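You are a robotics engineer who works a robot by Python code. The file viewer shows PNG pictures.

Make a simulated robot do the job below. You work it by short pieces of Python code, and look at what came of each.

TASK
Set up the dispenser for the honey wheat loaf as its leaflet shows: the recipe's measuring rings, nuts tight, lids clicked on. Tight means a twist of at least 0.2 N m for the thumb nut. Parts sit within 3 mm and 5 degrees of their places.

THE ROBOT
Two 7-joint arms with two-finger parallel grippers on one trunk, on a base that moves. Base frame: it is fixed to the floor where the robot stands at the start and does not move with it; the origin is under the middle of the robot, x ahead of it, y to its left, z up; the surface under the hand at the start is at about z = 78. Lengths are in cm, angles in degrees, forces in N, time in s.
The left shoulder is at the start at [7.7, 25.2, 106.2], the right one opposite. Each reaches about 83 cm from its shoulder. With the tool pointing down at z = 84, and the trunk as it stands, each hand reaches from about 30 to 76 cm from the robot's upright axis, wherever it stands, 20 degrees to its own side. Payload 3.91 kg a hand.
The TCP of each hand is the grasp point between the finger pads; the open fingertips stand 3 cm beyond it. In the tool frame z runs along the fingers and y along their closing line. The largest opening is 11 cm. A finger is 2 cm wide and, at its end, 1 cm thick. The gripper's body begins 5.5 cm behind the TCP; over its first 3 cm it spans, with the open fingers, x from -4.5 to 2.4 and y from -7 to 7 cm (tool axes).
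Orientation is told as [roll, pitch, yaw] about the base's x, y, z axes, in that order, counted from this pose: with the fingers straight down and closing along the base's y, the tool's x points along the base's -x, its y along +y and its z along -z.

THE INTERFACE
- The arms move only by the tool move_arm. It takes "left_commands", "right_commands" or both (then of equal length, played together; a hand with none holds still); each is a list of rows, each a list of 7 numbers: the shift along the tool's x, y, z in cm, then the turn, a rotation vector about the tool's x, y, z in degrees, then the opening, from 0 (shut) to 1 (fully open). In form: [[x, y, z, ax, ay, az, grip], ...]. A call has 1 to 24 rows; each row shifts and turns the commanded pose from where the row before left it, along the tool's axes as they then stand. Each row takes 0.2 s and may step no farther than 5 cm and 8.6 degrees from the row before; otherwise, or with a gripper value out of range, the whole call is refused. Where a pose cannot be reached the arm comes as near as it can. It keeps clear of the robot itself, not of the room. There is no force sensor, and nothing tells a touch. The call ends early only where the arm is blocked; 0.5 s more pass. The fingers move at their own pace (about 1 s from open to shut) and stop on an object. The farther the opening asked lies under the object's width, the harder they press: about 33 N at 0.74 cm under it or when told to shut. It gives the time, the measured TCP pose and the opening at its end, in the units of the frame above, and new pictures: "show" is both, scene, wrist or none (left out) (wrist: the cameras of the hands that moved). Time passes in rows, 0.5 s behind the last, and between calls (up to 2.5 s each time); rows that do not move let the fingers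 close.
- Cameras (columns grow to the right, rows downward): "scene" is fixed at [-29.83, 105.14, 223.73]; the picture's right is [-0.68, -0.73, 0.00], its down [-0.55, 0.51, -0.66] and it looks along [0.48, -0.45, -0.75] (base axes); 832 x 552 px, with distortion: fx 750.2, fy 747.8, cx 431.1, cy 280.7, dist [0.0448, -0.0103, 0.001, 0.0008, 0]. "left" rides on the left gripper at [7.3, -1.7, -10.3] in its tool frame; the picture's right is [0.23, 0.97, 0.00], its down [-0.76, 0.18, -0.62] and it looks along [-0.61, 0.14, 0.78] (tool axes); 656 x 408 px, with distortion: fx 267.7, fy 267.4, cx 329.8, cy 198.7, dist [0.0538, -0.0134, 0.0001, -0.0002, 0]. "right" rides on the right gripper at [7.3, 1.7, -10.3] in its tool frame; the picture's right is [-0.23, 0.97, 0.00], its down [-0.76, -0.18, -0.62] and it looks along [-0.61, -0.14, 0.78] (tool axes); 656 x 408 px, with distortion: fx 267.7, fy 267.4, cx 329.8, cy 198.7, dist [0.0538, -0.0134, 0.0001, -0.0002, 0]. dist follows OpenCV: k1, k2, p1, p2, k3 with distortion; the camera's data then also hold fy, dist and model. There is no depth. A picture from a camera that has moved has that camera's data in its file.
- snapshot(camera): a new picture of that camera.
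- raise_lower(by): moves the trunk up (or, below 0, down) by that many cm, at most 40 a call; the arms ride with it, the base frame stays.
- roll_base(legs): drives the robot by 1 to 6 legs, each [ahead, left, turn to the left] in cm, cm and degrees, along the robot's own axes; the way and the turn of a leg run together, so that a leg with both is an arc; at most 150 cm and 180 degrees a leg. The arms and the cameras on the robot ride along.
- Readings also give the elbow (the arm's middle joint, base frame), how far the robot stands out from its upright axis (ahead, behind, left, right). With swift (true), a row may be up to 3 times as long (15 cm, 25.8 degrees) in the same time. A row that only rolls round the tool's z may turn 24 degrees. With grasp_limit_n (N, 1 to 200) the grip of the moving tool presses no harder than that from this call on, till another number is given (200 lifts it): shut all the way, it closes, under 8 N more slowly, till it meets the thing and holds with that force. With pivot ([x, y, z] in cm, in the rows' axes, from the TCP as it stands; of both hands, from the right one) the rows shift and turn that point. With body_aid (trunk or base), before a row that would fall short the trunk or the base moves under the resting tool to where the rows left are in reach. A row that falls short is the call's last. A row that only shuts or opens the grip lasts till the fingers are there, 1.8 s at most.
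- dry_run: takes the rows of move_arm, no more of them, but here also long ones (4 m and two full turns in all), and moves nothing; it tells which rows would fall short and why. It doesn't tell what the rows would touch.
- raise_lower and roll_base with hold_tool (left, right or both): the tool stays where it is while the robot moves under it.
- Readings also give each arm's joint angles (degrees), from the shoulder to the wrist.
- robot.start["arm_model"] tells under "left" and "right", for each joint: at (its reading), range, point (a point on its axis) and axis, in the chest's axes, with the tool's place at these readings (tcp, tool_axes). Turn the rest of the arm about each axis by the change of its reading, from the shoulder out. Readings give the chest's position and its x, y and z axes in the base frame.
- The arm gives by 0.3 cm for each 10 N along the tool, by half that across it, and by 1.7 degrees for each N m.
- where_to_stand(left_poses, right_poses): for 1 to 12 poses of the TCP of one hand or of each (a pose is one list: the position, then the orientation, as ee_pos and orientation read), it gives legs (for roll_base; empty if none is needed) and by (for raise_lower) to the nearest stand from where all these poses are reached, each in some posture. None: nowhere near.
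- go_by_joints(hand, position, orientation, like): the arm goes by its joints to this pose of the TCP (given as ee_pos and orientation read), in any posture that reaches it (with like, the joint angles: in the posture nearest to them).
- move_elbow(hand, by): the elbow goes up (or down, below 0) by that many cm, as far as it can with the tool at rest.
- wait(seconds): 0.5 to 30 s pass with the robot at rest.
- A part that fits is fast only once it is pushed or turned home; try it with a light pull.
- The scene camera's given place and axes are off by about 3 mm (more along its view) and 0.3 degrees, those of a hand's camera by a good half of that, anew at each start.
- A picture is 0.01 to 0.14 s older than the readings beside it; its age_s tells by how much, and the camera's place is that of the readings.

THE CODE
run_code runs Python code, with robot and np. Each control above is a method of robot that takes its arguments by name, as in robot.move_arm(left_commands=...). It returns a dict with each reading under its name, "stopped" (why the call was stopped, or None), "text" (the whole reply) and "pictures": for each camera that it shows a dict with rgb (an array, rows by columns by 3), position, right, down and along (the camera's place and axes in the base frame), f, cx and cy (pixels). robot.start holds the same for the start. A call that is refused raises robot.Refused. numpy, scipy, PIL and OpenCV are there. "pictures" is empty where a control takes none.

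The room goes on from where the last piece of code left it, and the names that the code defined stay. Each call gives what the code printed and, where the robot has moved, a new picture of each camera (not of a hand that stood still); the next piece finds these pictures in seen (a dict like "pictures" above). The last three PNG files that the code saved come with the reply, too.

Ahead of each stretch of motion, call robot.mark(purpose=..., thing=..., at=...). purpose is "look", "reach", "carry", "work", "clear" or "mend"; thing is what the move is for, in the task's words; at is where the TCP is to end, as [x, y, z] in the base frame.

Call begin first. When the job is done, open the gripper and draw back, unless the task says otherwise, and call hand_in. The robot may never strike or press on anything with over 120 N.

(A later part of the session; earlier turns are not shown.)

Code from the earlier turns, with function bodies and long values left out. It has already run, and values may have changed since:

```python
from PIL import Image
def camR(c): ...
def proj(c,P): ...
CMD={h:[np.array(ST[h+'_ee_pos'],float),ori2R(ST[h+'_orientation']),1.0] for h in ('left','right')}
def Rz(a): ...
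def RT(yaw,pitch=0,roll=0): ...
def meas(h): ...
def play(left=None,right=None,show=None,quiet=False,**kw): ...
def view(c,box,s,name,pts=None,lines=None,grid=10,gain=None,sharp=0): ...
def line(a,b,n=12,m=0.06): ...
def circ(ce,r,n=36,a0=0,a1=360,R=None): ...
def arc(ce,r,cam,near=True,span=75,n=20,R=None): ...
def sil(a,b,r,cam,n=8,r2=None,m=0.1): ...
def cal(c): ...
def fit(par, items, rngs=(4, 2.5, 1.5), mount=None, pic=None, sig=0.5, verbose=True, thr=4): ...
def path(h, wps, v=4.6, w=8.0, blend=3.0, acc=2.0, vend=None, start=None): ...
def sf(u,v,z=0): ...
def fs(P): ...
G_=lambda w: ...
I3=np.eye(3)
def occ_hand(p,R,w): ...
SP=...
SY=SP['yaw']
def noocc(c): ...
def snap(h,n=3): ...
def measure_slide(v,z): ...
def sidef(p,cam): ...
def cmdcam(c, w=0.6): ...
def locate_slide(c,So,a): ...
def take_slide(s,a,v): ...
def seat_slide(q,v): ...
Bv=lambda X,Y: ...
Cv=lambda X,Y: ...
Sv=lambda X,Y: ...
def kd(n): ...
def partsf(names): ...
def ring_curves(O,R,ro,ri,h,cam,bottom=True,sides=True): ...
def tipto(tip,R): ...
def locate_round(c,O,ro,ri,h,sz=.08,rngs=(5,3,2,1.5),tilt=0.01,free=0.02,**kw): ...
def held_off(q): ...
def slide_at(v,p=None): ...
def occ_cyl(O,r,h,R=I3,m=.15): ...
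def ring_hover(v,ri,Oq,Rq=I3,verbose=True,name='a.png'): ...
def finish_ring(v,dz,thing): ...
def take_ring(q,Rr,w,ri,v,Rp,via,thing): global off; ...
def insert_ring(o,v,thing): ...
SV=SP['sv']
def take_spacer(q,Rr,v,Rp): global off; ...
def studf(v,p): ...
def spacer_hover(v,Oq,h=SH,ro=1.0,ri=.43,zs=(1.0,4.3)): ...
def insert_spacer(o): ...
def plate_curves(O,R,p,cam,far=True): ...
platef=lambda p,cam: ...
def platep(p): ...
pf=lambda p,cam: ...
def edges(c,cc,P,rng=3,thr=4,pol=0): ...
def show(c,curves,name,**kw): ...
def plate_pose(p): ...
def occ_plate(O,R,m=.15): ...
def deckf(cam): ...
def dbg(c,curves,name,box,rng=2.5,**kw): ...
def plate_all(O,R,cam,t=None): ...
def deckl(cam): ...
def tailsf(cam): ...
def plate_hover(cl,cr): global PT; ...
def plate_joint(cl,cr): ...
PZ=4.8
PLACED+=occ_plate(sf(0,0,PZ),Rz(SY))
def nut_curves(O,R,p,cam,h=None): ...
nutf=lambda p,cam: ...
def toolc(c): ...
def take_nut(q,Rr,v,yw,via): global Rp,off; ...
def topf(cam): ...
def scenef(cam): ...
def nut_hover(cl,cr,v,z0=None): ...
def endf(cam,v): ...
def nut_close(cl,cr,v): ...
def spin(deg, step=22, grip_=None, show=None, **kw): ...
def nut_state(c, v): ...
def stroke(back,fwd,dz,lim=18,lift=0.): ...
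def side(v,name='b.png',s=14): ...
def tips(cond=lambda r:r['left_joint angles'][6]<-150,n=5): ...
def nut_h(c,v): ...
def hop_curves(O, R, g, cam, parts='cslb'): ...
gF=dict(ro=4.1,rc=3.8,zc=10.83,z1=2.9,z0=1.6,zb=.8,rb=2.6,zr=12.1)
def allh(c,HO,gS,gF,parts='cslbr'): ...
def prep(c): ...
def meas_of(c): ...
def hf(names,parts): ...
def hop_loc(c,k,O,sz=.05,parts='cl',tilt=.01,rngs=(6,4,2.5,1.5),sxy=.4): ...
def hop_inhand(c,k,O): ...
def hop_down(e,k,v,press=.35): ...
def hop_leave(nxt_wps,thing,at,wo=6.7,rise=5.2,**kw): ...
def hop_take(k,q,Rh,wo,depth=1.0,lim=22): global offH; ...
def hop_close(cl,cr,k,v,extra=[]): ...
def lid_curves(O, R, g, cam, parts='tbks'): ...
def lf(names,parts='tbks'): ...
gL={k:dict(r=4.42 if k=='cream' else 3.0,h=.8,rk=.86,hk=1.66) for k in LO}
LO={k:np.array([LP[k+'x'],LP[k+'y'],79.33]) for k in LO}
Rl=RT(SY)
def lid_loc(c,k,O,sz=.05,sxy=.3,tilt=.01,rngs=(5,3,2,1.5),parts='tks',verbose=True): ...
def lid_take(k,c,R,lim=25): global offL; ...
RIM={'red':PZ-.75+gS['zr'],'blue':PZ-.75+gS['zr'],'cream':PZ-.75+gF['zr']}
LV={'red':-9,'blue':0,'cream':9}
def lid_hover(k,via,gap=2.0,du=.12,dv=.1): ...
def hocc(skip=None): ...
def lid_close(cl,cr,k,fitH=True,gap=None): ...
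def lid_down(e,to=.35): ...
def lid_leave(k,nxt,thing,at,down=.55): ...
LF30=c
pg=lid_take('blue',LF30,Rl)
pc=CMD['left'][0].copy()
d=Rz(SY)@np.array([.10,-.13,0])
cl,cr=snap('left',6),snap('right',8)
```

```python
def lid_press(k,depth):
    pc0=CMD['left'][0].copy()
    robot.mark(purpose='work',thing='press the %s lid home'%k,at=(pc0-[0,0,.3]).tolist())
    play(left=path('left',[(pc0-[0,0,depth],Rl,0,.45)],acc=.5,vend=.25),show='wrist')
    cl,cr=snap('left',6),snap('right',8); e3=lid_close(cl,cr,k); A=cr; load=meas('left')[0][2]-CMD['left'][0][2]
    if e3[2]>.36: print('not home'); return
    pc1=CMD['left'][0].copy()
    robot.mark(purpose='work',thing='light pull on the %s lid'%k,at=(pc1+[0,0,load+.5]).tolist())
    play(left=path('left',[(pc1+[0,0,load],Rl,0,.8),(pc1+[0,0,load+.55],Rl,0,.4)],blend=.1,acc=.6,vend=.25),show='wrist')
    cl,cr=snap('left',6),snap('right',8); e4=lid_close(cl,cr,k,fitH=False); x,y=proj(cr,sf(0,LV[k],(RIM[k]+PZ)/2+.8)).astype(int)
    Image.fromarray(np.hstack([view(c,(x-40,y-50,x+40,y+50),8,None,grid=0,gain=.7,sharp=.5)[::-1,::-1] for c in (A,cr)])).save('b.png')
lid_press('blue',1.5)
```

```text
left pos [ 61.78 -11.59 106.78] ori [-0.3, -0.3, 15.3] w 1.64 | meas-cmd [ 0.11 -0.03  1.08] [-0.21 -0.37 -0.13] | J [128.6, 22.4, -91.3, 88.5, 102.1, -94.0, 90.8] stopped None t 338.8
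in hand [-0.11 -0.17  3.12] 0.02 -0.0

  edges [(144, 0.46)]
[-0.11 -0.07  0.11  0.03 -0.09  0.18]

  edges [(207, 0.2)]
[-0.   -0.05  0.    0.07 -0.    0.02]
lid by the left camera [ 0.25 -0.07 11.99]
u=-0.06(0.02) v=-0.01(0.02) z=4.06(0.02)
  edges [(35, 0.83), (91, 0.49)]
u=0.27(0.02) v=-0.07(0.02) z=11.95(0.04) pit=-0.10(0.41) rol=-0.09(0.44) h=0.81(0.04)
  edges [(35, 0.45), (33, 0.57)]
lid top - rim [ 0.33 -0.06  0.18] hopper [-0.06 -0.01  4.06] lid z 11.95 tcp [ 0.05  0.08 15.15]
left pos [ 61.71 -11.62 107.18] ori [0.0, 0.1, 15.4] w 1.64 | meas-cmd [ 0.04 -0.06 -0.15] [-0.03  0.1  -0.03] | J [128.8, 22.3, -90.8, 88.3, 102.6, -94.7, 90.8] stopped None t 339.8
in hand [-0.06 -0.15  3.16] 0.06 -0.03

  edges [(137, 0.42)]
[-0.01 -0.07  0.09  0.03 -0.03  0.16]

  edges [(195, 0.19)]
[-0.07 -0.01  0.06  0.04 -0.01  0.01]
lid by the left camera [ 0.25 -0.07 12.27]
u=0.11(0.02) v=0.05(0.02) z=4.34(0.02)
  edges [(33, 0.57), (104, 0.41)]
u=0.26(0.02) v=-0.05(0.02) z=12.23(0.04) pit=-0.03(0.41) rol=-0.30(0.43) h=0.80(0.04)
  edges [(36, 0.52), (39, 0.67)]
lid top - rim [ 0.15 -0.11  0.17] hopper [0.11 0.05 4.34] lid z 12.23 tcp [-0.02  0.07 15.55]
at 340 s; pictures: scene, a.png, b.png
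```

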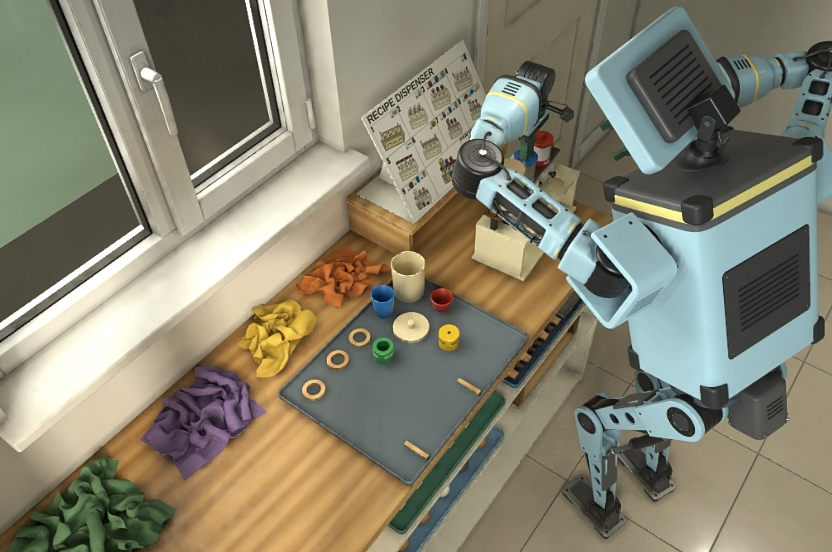

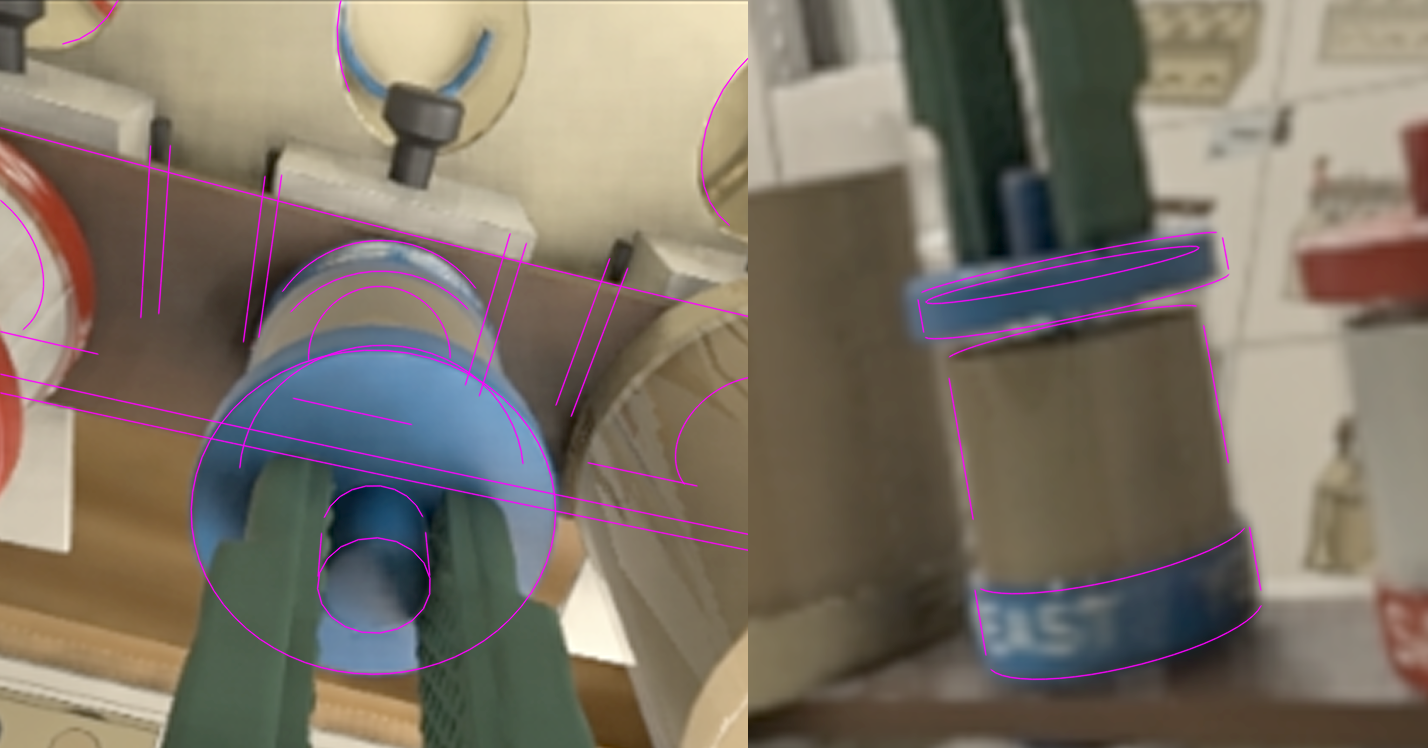

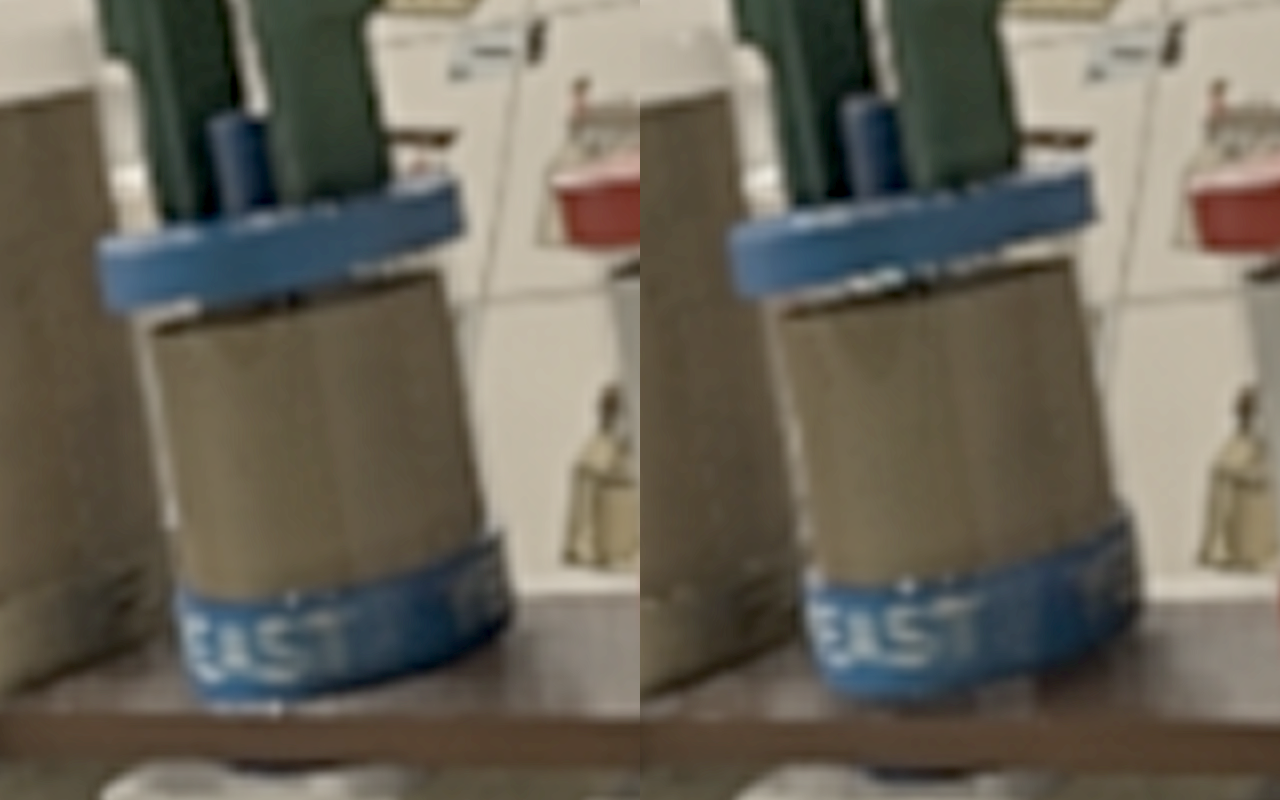

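```python
Rc_=RT(-35); hv=LO['cream']+[0,0,6.1]
lid_leave('blue',[(sf(-4,2,21.5),Rl),(sf(-7.5,9,22),RT(8)),(sf(-7,20,16),RT(-5)),(np.array([53,26,97]),RT(-25)),(hv+[-.2,-.5,3.5],Rc_),(hv,Rc_,G_(3.6),1.8)],'cream lid',LO['cream']+[0,0,3.1],down=.52)
c=snap('left',4); cmdcam(c,.5); LF31=c
q,H,f=lid_loc(c,'cream',LO['cream'],sz=.15); print(q,held_off(q))
show(c,lid_curves(q,I3,gL['cream'],cal(c)['position']),'a.png',s=4,box=(230,40,440,220))
cr=snap('right',8); Image.fromarray(view(cr,(200,40,470,220),5,None,grid=0,gain=.7,sharp=.5)[::-1,::-1]).save('b.png')
```

```text
left pos [ 61.75 -11.57 106.72] ori [0.0, 0.1, 15.4] w 1.64 | meas-cmd [ 0.08 -0.01 -0.09] [-0.03  0.1  -0.03] | J [128.5, 22.3, -90.9, 88.5, 102.3, -94.4, 90.9] stopped None t 340.4
19 every row is in reach
left pos [56.04 32.69 85.24] ori [-0.2, 0.3, -34.9] w 3.55 | meas-cmd [ 0.16  0.03 -0.19] [0.01 0.36 0.1 ] | J [103.9, 86.4, -97.1, 105.5, 84.3, -72.7, -5.9] stopped None t 345.4
False
x=55.81(0.01) y=32.71(0.01) z=79.34(0.04) pit=0.00(0.01) rol=-0.00(0.01)
  edges [(77, 0.15)]
[55.81 32.71 79.34] [ 0.08 -0.    6.09]
at 345 s; pictures: scene, left, a.png, b.png
```

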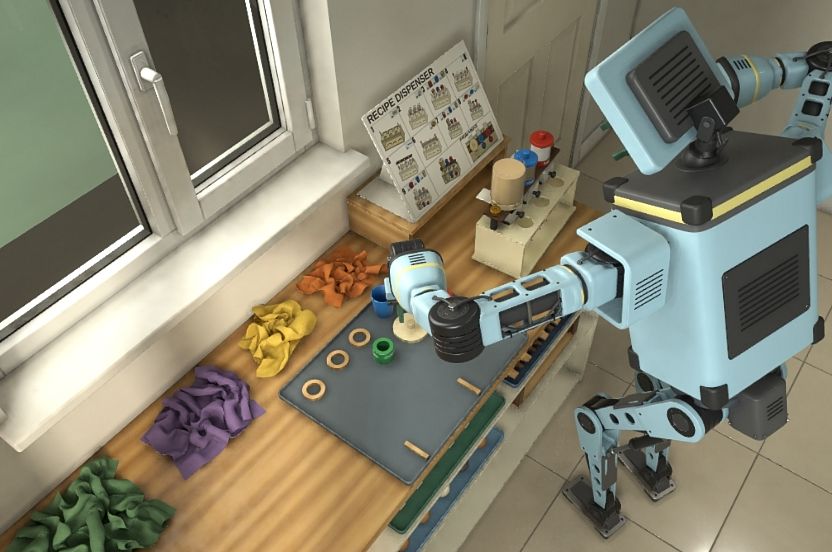

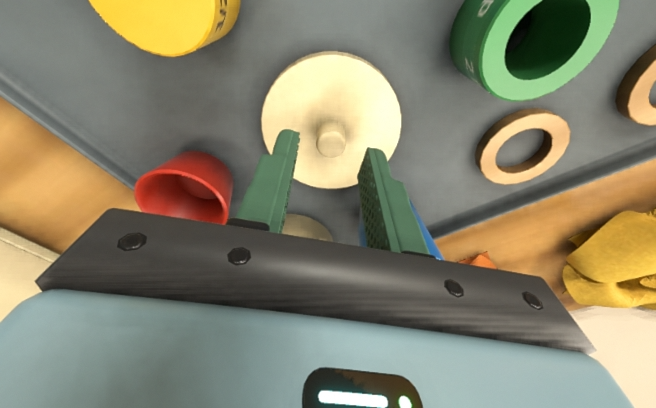

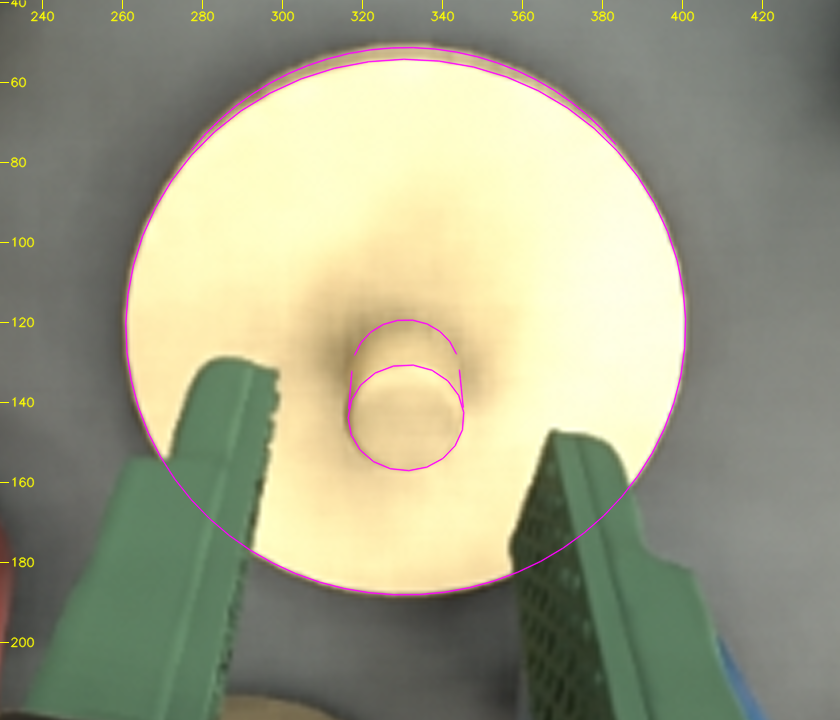

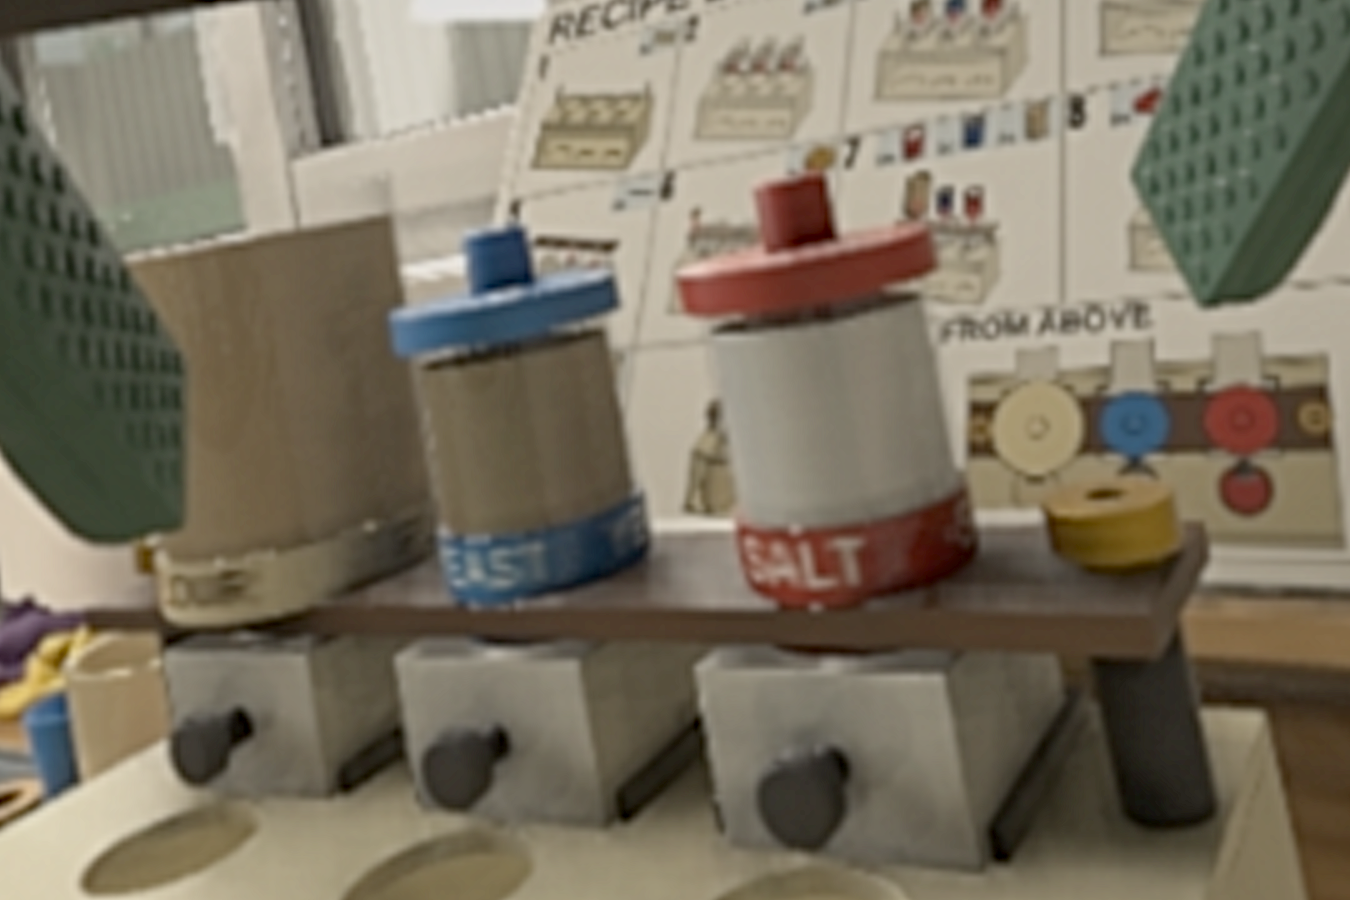

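```python
pg=lid_take('cream',LF31,Rc_,lim=30)
if pg is not None:
    robot.mark(purpose='carry',thing='cream lid onto the flour hopper',at=sf(0,9,RIM['cream']+3.4).tolist())
    ok=lid_hover('cream',[(pg+[0,0,5],Rc_,0,2.8),(np.array([54.5,31,94]),RT(-28),0),(np.array([53.5,22,105]),RT(-8),0),(sf(-3,17,23.5),RT(10))],gap=1.5,du=.08,dv=.27)
    cl=snap('left',6); cr=snap('right',8); e=lid_close(cl,cr,'cream'); LF32=cl
    x,y=proj(cr,sf(0,9,15.5)).astype(int); Image.fromarray(view(cr,(x-50,y-35,x+50,y+35),12,None,grid=0,gain=.7,sharp=.5)[::-1,::-1]).save('b.png')
```

```text
x=55.68(0.01) y=32.74(0.01) z=79.39(0.04) pit=0.00(0.01) rol=-0.00(0.01)
  edges [(78, 0.13)]
lid [55.68 32.74 79.39]
left pos [56.09 32.88 82.54] ori [-0.1, 0.4, -34.9] w 3.16 | meas-cmd [ 0.26  0.06 -0.02] [0.15 0.39 0.1 ] | J [100.8, 85.0, -98.5, 103.4, 83.1, -68.4, -5.9] stopped None t 346.2
left pos [55.91 32.74 82.64] ori [0.0, 0.3, -34.9] w 1.64 | meas-cmd [ 0.08 -0.08  0.08] [0.17 0.25 0.1 ] | J [100.7, 85.0, -98.5, 103.7, 82.9, -68.3, -5.7] stopped None t 346.8
x=55.78(0.01) y=32.79(0.01) z=79.35(0.03) pit=-0.03(0.26) rol=-0.05(0.26)
  edges [(56, 0.1)]
off [ 0.03 -0.05  3.21]
16 every row is in reach
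left pos [ 59.6   -3.01 112.86] ori [0.1, -0.1, 15.5] w 1.64 | meas-cmd [ 0.24 -0.19 -0.23] [ 0.12 -0.07  0.07] | J [136.8, 35.9, -89.8, 98.6, 109.2, -100.1, 89.0] stopped None t 350.6
in hand [-0.07 -0.03  3.18] -0.04 0.07

  edges [(84, 0.32)]
[-0.   -0.04  0.06  0.02  0.12 -0.19]

  edges [(199, 0.22)]
[-0.09 -0.03  0.06  0.07 -0.03  0.01]
lid by the left camera [ 0.32  8.91 18.04]
u=-0.01(0.02) v=8.94(0.03) z=4.04(0.02)
  edges [(30, 0.55), (74, 0.2)]
u=0.35(0.01) v=8.93(0.01) z=18.12(0.03) pit=0.24(0.32) rol=-0.36(0.33) h=0.78(0.04)
  edges [(49, 0.4), (52, 0.36)]
lid top - rim [ 0.36 -0.01  2.17] hopper [-0.01  8.94  4.04] lid z 18.12 tcp [ 0.24  8.93 21.23]
at 351 s; pictures: scene, left, c.png, a.png, b.png
```

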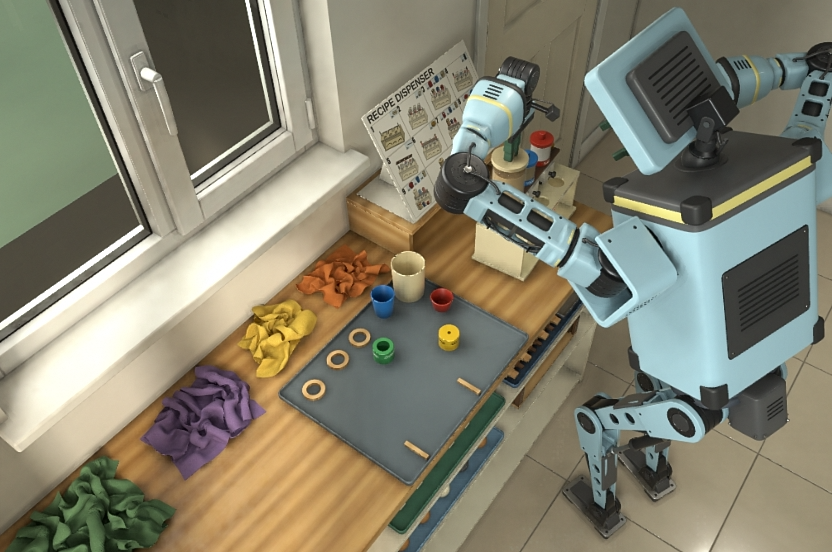

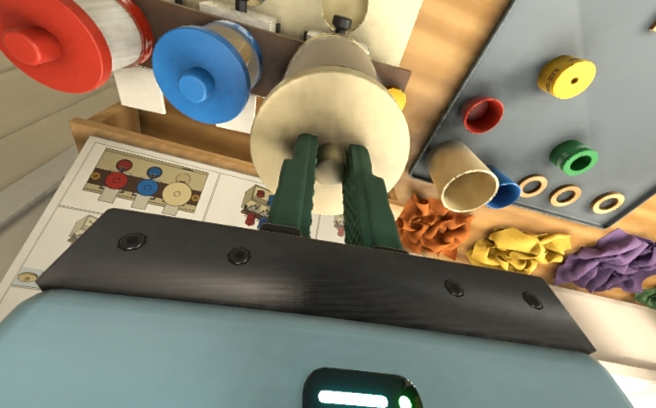

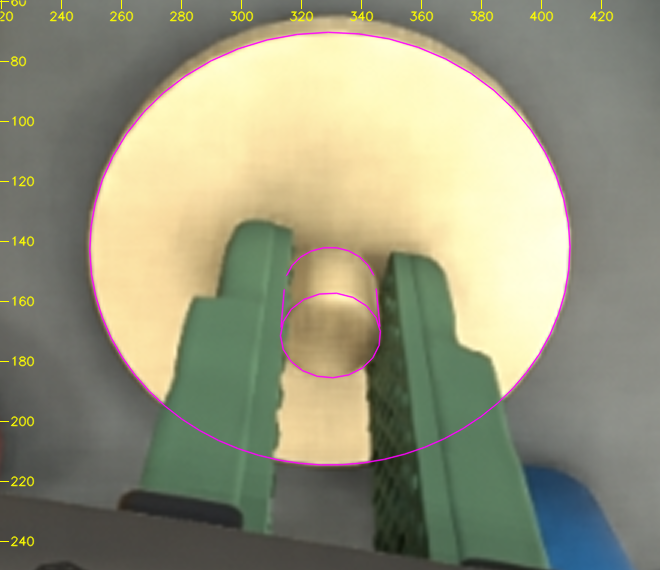

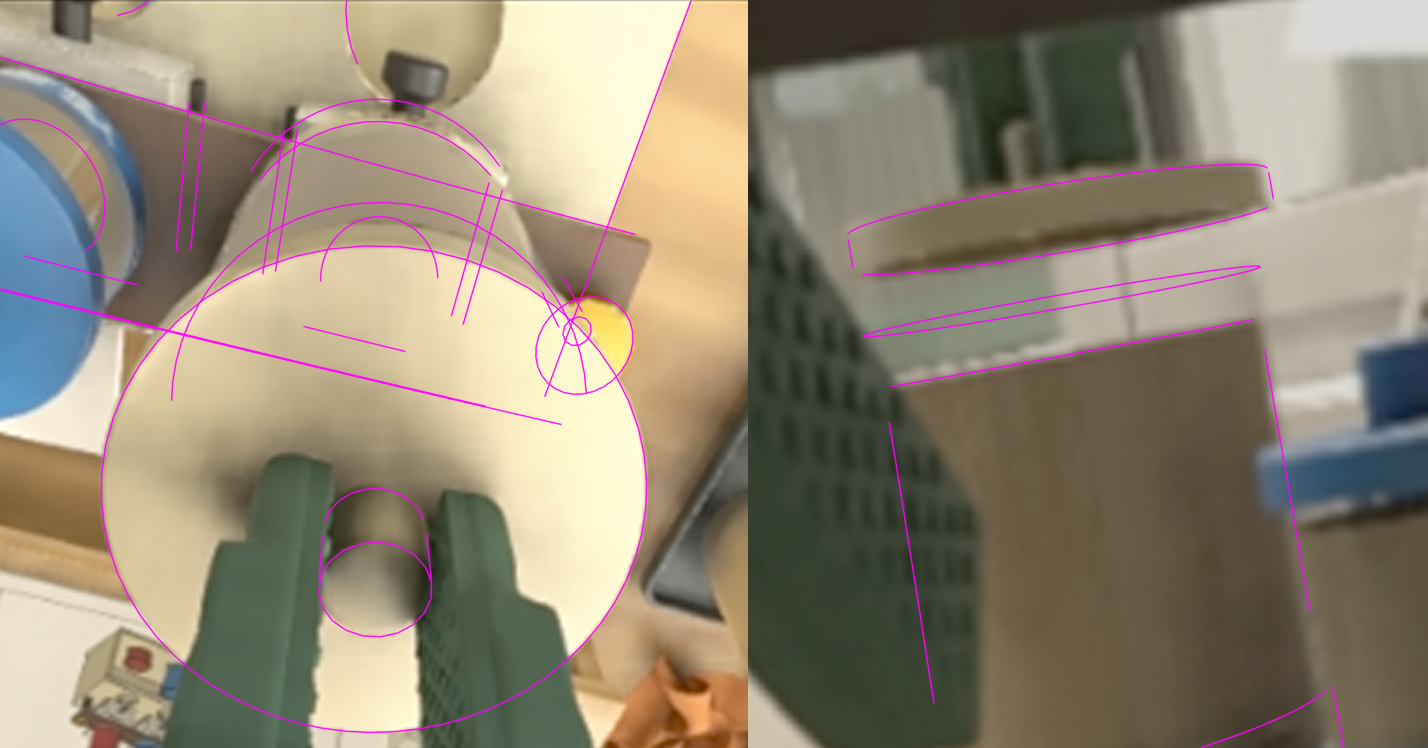

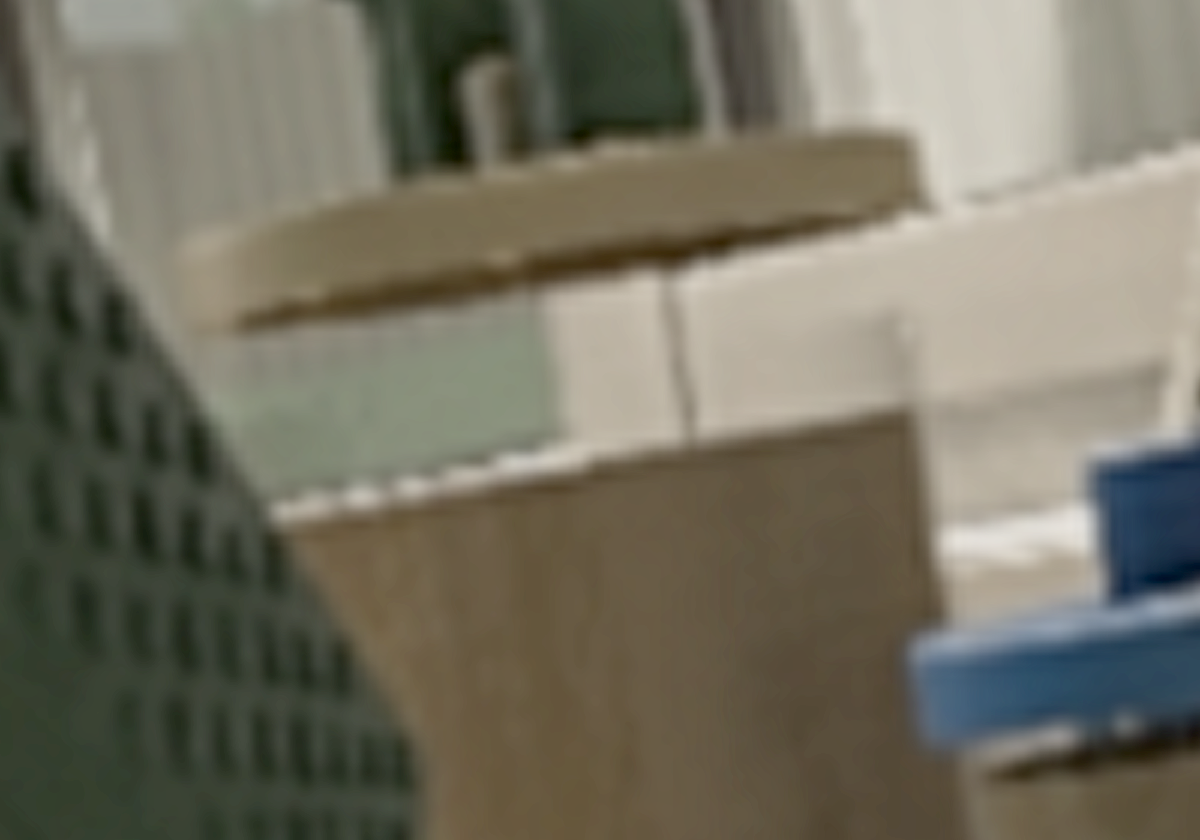

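```python
def side_off(c,Q0,Q1,r,which,rng=2.5):
    cc=cal(c); cam=cc['position']; out=[]
    for i in which:
        P=sil(Q0,Q1,r,cam,14,m=.12)[i]; e,n,ok=edges(noocc(c),cc,P,rng,2)
        d=(Q0-cam)[:2]; d=d/np.linalg.norm(d); left=np.array([-d[1],d[0],0])
        J=((proj(cc,P+left*.1)-proj(cc,P))*n).sum(1)/.1; o=((e-proj(cc,P))*n).sum(1)/J
        sd=np.sign((P[0]-Q0)@left); out.append((int(sd),round(float(np.median(o[ok])),3) if ok.any() else None,round(float(np.std(o[ok])),2) if ok.any() else None,int(ok.sum())))
    return out,fs(Q0+left)-fs(Q0)
print('flour content',side_off(cr,sf(.05,9,13.2),sf(.05,9,14.7),3.91,(0,1)))
print('cream lid',side_off(cr,sf(.05,9,17.35),sf(.05,9,18.1),4.42,(0,1),3))
print('yeast content',side_off(cr,sf(.05,0,7.5),sf(.05,0,10.4),2.5,(0,1)))
print('blue lid',side_off(cr,sf(.05,0,11.2),sf(.05,0,11.9),3.0,(0,1),3))
print('salt content',side_off(cr,sf(.05,-9,7.5),sf(.05,-9,10.4),2.5,(0,1)))
print('red lid',side_off(cr,sf(.05,-9,11.2),sf(.05,-9,11.9),3.0,(0,1),3))
pc,Rc,_=CMD['left']; c=dict(LF32); cmdcam(c,1.0); O0,H0,_=lid_loc(c,'cream',pc+Rc@offL,sz=.15,tilt=.05,rngs=(3,2,1.5)); c0=cal(c); rel=camR(c0)@(O0-c0['position']); print(held_off(O0))
c['d']=np.zeros(6); c['occ']=[o_ for o_ in PLACED if not(o_[0]=='box' and o_[4][1]>15)]+occ_plate(sf(0,0,PZ),Rz(SY),-.08)+hocc()+occ_hand(pc,Rc,1.7)+occ_cyl(O0,4.42,.8,m=.3)
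def regF(p,cam):
    L=topf(cam)+[circ(sf(SP['hu'],k*9,0),SP['hr'],40) for k in (1,0)]+[line(sf(-9,SP['dw'],0),sf(4.4,SP['dw'],0),30),circ(sf(.02,SV,6.12),1.31,30)]
    return L
fit({},[(c,regF)],rngs=(4,2.5,1.5,1.2),pic=(.15,.12),thr=3); c1=cal(c); print(c['d'],'lid',fs(c1['position']+camR(c1).T@rel))
a=noocc(c); g=gF; Q=sf(.05,9,4.05); z=np.array([0,0,1.]); cam=c1['position']
hl=[arc(Q+z*g['z0'],g['ro'],cam,True,55,24),arc(Q+z*g['z1'],g['rc'],cam,True,50,16),arc(Q+z*g['zc'],g['rc'],cam,True,50,16)]+sil(Q+z*2.6,Q+z*g['zc'],g['rc'],cam,10)
show(c,regF(0,cam)+hl+[circ(sf(.08,.03,11.95),3.0,50),circ(sf(.05,-8.96,11.97),3.0,50)],'a.png',s=3.3,box=(0,0,430,150),grid=0,gain=1.0)
Image.fromarray(np.vstack([show(c,hl,None,s=9,box=(255,15,410,85),grid=0),view(c,(255,15,410,85),9,None,grid=0,gain=1.3)])).save('b.png')
```

```text
flour content ([(-1, -0.017, 0.01, 14), (1, -0.291, 0.11, 13)], array([-0.76,  0.66,  0.  ]))
cream lid ([(-1, -0.103, 0.01, 14), (1, 0.319, 0.06, 12)], array([-0.76,  0.66,  0.  ]))
yeast content ([(-1, 0.068, 0.02, 14), (1, 0.277, 0.02, 14)], array([-0.64,  0.77,  0.  ]))
blue lid ([(-1, 0.071, 0.01, 14), (1, 0.099, 0.0, 14)], array([-0.64,  0.77,  0.  ]))
salt content ([(-1, 0.052, 0.03, 14), (1, 0.094, 0.05, 13)], array([-0.45,  0.89,  0.  ]))
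red lid ([(-1, 0.071, 0.02, 14), (1, 0.053, 0.0, 14)], array([-0.45,  0.89,  0.  ]))
x=59.44(0.02) y=-2.83(0.02) z=109.92(0.04) pit=-0.00(0.05) rol=0.00(0.05)
  edges [(41, 0.37)]
[-0.07 -0.03  3.18]

  edges [(72, 0.32)]
[ 0.03 -0.05 -0.1   0.03  0.04 -0.11] lid [ 0.21  8.9  18.16]
at 351 s; pictures: a.png, b.png
```

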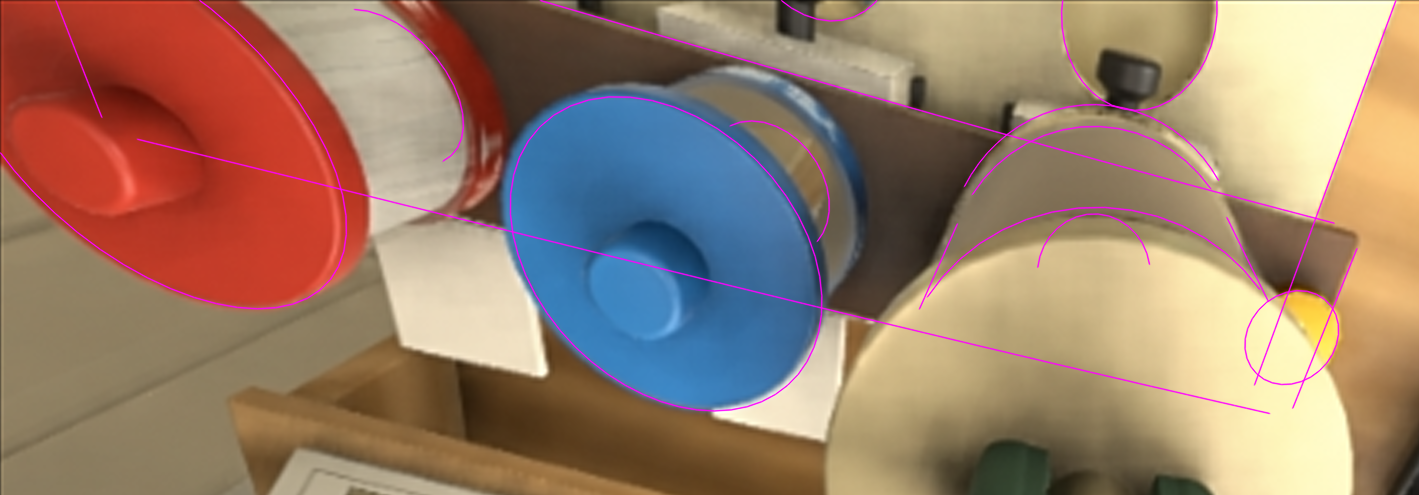

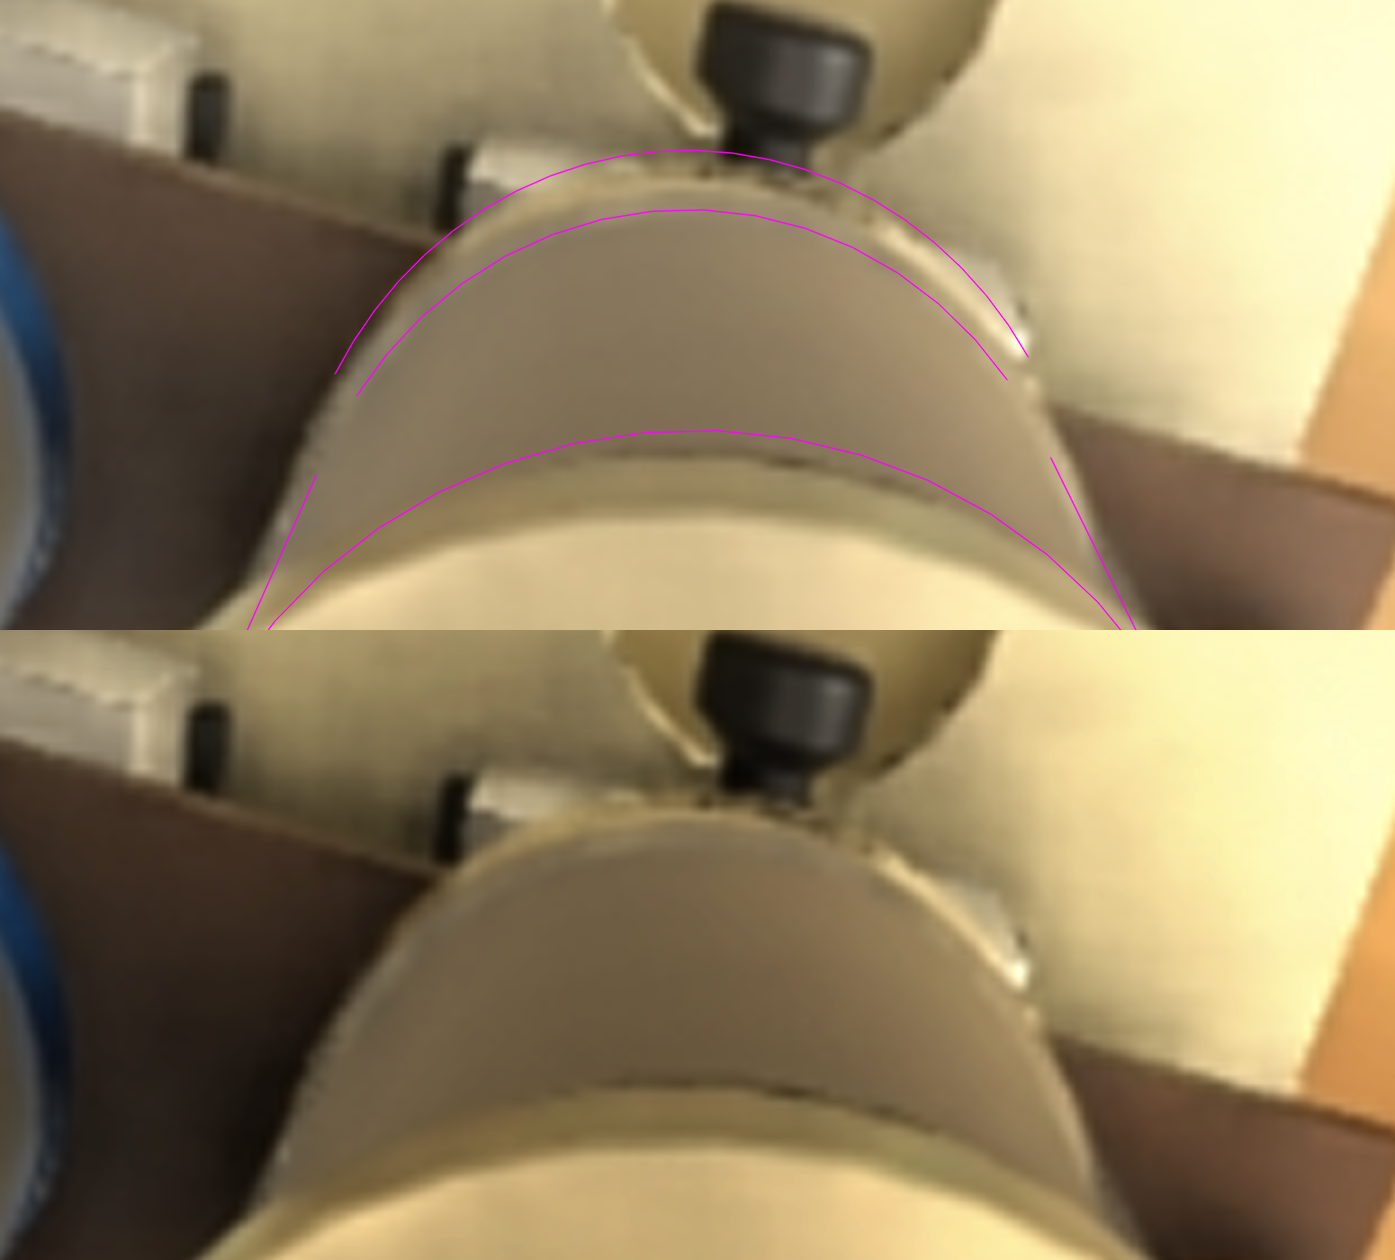

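```python
cl,cr=lid_down(np.array([.04,-.02,2.17]),to=.45)
e2=lid_close(cl,cr,'cream')
print('flour content',side_off(cr,sf(.05,9,13.2),sf(.05,9,14.7),3.91,(0,1))); z_=4.05+11.9+e2[2]
print('cream lid',side_off(cr,sf(.05,9,z_-.75),sf(.05,9,z_),4.42,(0,1),3))
```

```text
left pos [ 59.51  -2.74 111.22] ori [0.1, -0.1, 15.5] w 1.64 | meas-cmd [ 0.19  0.07 -0.15] [ 0.12 -0.07  0.07] | J [135.2, 36.6, -90.3, 100.3, 107.8, -98.6, 89.5] stopped None t 351.7
in hand [-0.05 -0.05  3.16] -0.05 0.08

  edges [(87, 0.27)]
[-0.02  0.04 -0.02 -0.02 -0.01 -0.04]

  edges [(203, 0.2)]
[-0.08 -0.04  0.05  0.07 -0.03  0.02]
lid by the left camera [ 0.19  8.98 16.42]
u=-0.06(0.02) v=8.93(0.03) z=4.05(0.02)
  edges [(32, 0.62), (75, 0.21)]
u=0.25(0.01) v=9.01(0.01) z=16.44(0.02) pit=0.26(0.34) rol=-0.36(0.31) h=0.82(0.04)
  edges [(49, 0.25), (53, 0.22)]
lid top - rim [0.31 0.08 0.49] hopper [-0.06  8.93  4.05] lid z 16.44 tcp [ 0.22  9.21 19.59]
flour content ([(-1, -0.004, 0.0, 14), (1, -0.27, 0.12, 14)], array([-0.75,  0.66,  0.  ]))
cream lid ([(-1, 0.036, 0.01, 14), (1, -0.23, 0.05, 14)], array([-0.75,  0.66,  0.  ]))
at 352 s; pictures: scene, left, a.png
```

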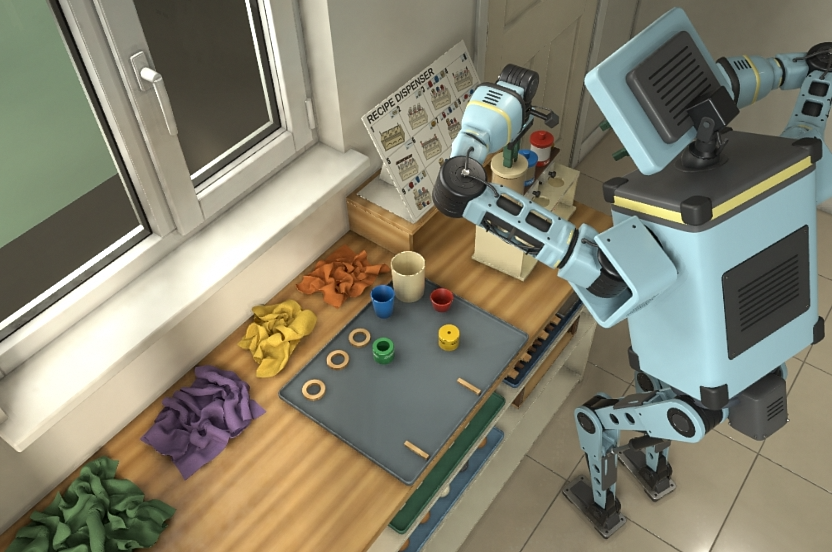

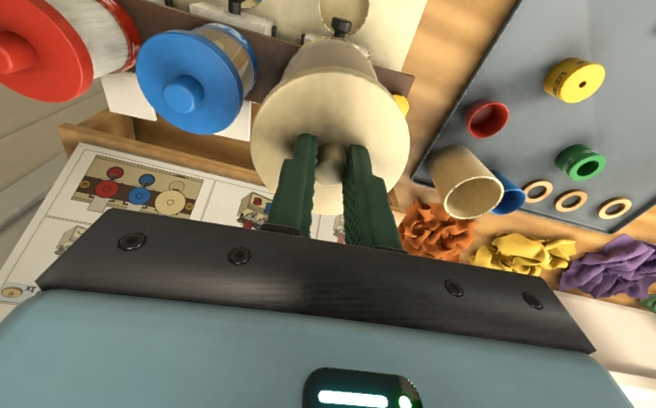

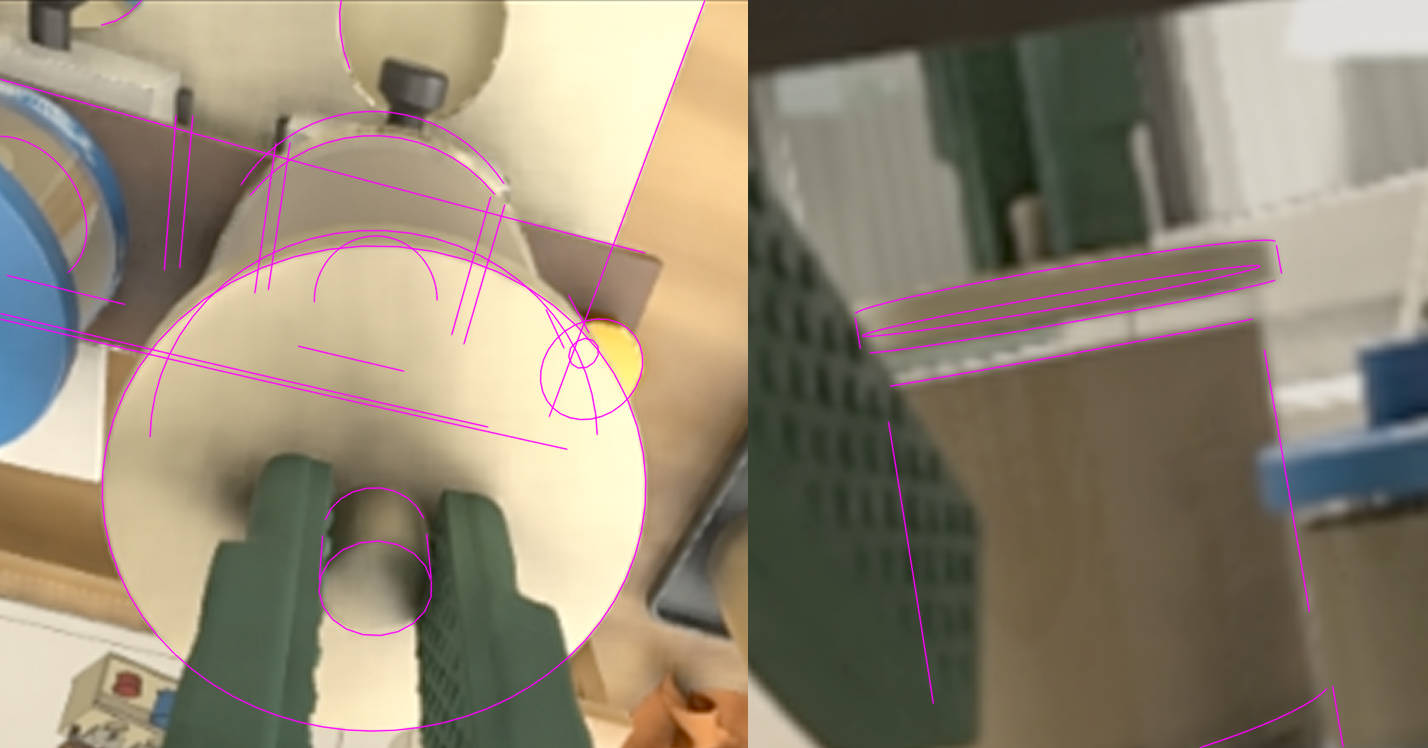

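```python
lid_press('cream',1.6)
```

```text
left pos [ 59.46  -2.71 110.99] ori [0.0, -0.6, 15.5] w 1.64 | meas-cmd [0.14 0.1  1.22] [ 0.16 -0.58  0.07] | J [134.7, 36.7, -90.1, 100.6, 107.1, -98.3, 89.7] stopped None t 352.6
in hand [ 0.02 -0.1   3.14] -0.1 0.02

  edges [(81, 0.27)]
[-0.15  0.09 -0.03 -0.03 -0.09  0.  ]

  edges [(205, 0.2)]
[-0.01 -0.03 -0.02  0.07  0.    0.03]
lid by the left camera [-0.02  8.96 16.15]
u=0.13(0.02) v=9.05(0.03) z=4.02(0.02)
  edges [(33, 0.58), (76, 0.26)]
u=-0.04(0.02) v=8.96(0.02) z=16.21(0.03) pit=-0.05(0.34) rol=-0.50(0.35) h=0.84(0.04)
  edges [(41, 0.73), (54, 0.33)]
lid top - rim [-0.16 -0.1   0.29] hopper [0.13 9.05 4.02] lid z 16.21 tcp [ 0.18  9.25 19.36]
left pos [ 59.48  -2.77 111.06] ori [0.1, 0.1, 15.4] w 1.64 | meas-cmd [ 0.16  0.04 -0.48] [ 0.07  0.12 -0.03] | J [134.8, 36.6, -89.8, 100.3, 107.6, -98.8, 89.7] stopped None t 353.6
in hand [-0.11 -0.03  3.22] 0.0 -0.03

  edges [(85, 0.31)]
[-0.06 -0.09  0.01  0.05  0.13 -0.27]

  edges [(197, 0.21)]
[-0.1  -0.02  0.06  0.06 -0.02  0.02]
lid by the left camera [ 0.36  9.02 16.25]
u=-0.04(0.02) v=8.90(0.03) z=4.20(0.02)
  edges [(31, 0.46), (75, 0.31)]
u=0.34(0.01) v=9.01(0.01) z=16.33(0.03) pit=0.33(0.34) rol=-0.29(0.33) h=0.80(0.04)
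  edges [(45, 0.23), (51, 0.29)]
lid top - rim [0.38 0.11 0.23] hopper [-0.04  8.9   4.2 ] lid z 16.33 tcp [ 0.18  9.19 19.43]
at 354 s; pictures: scene, a.png, b.png
```

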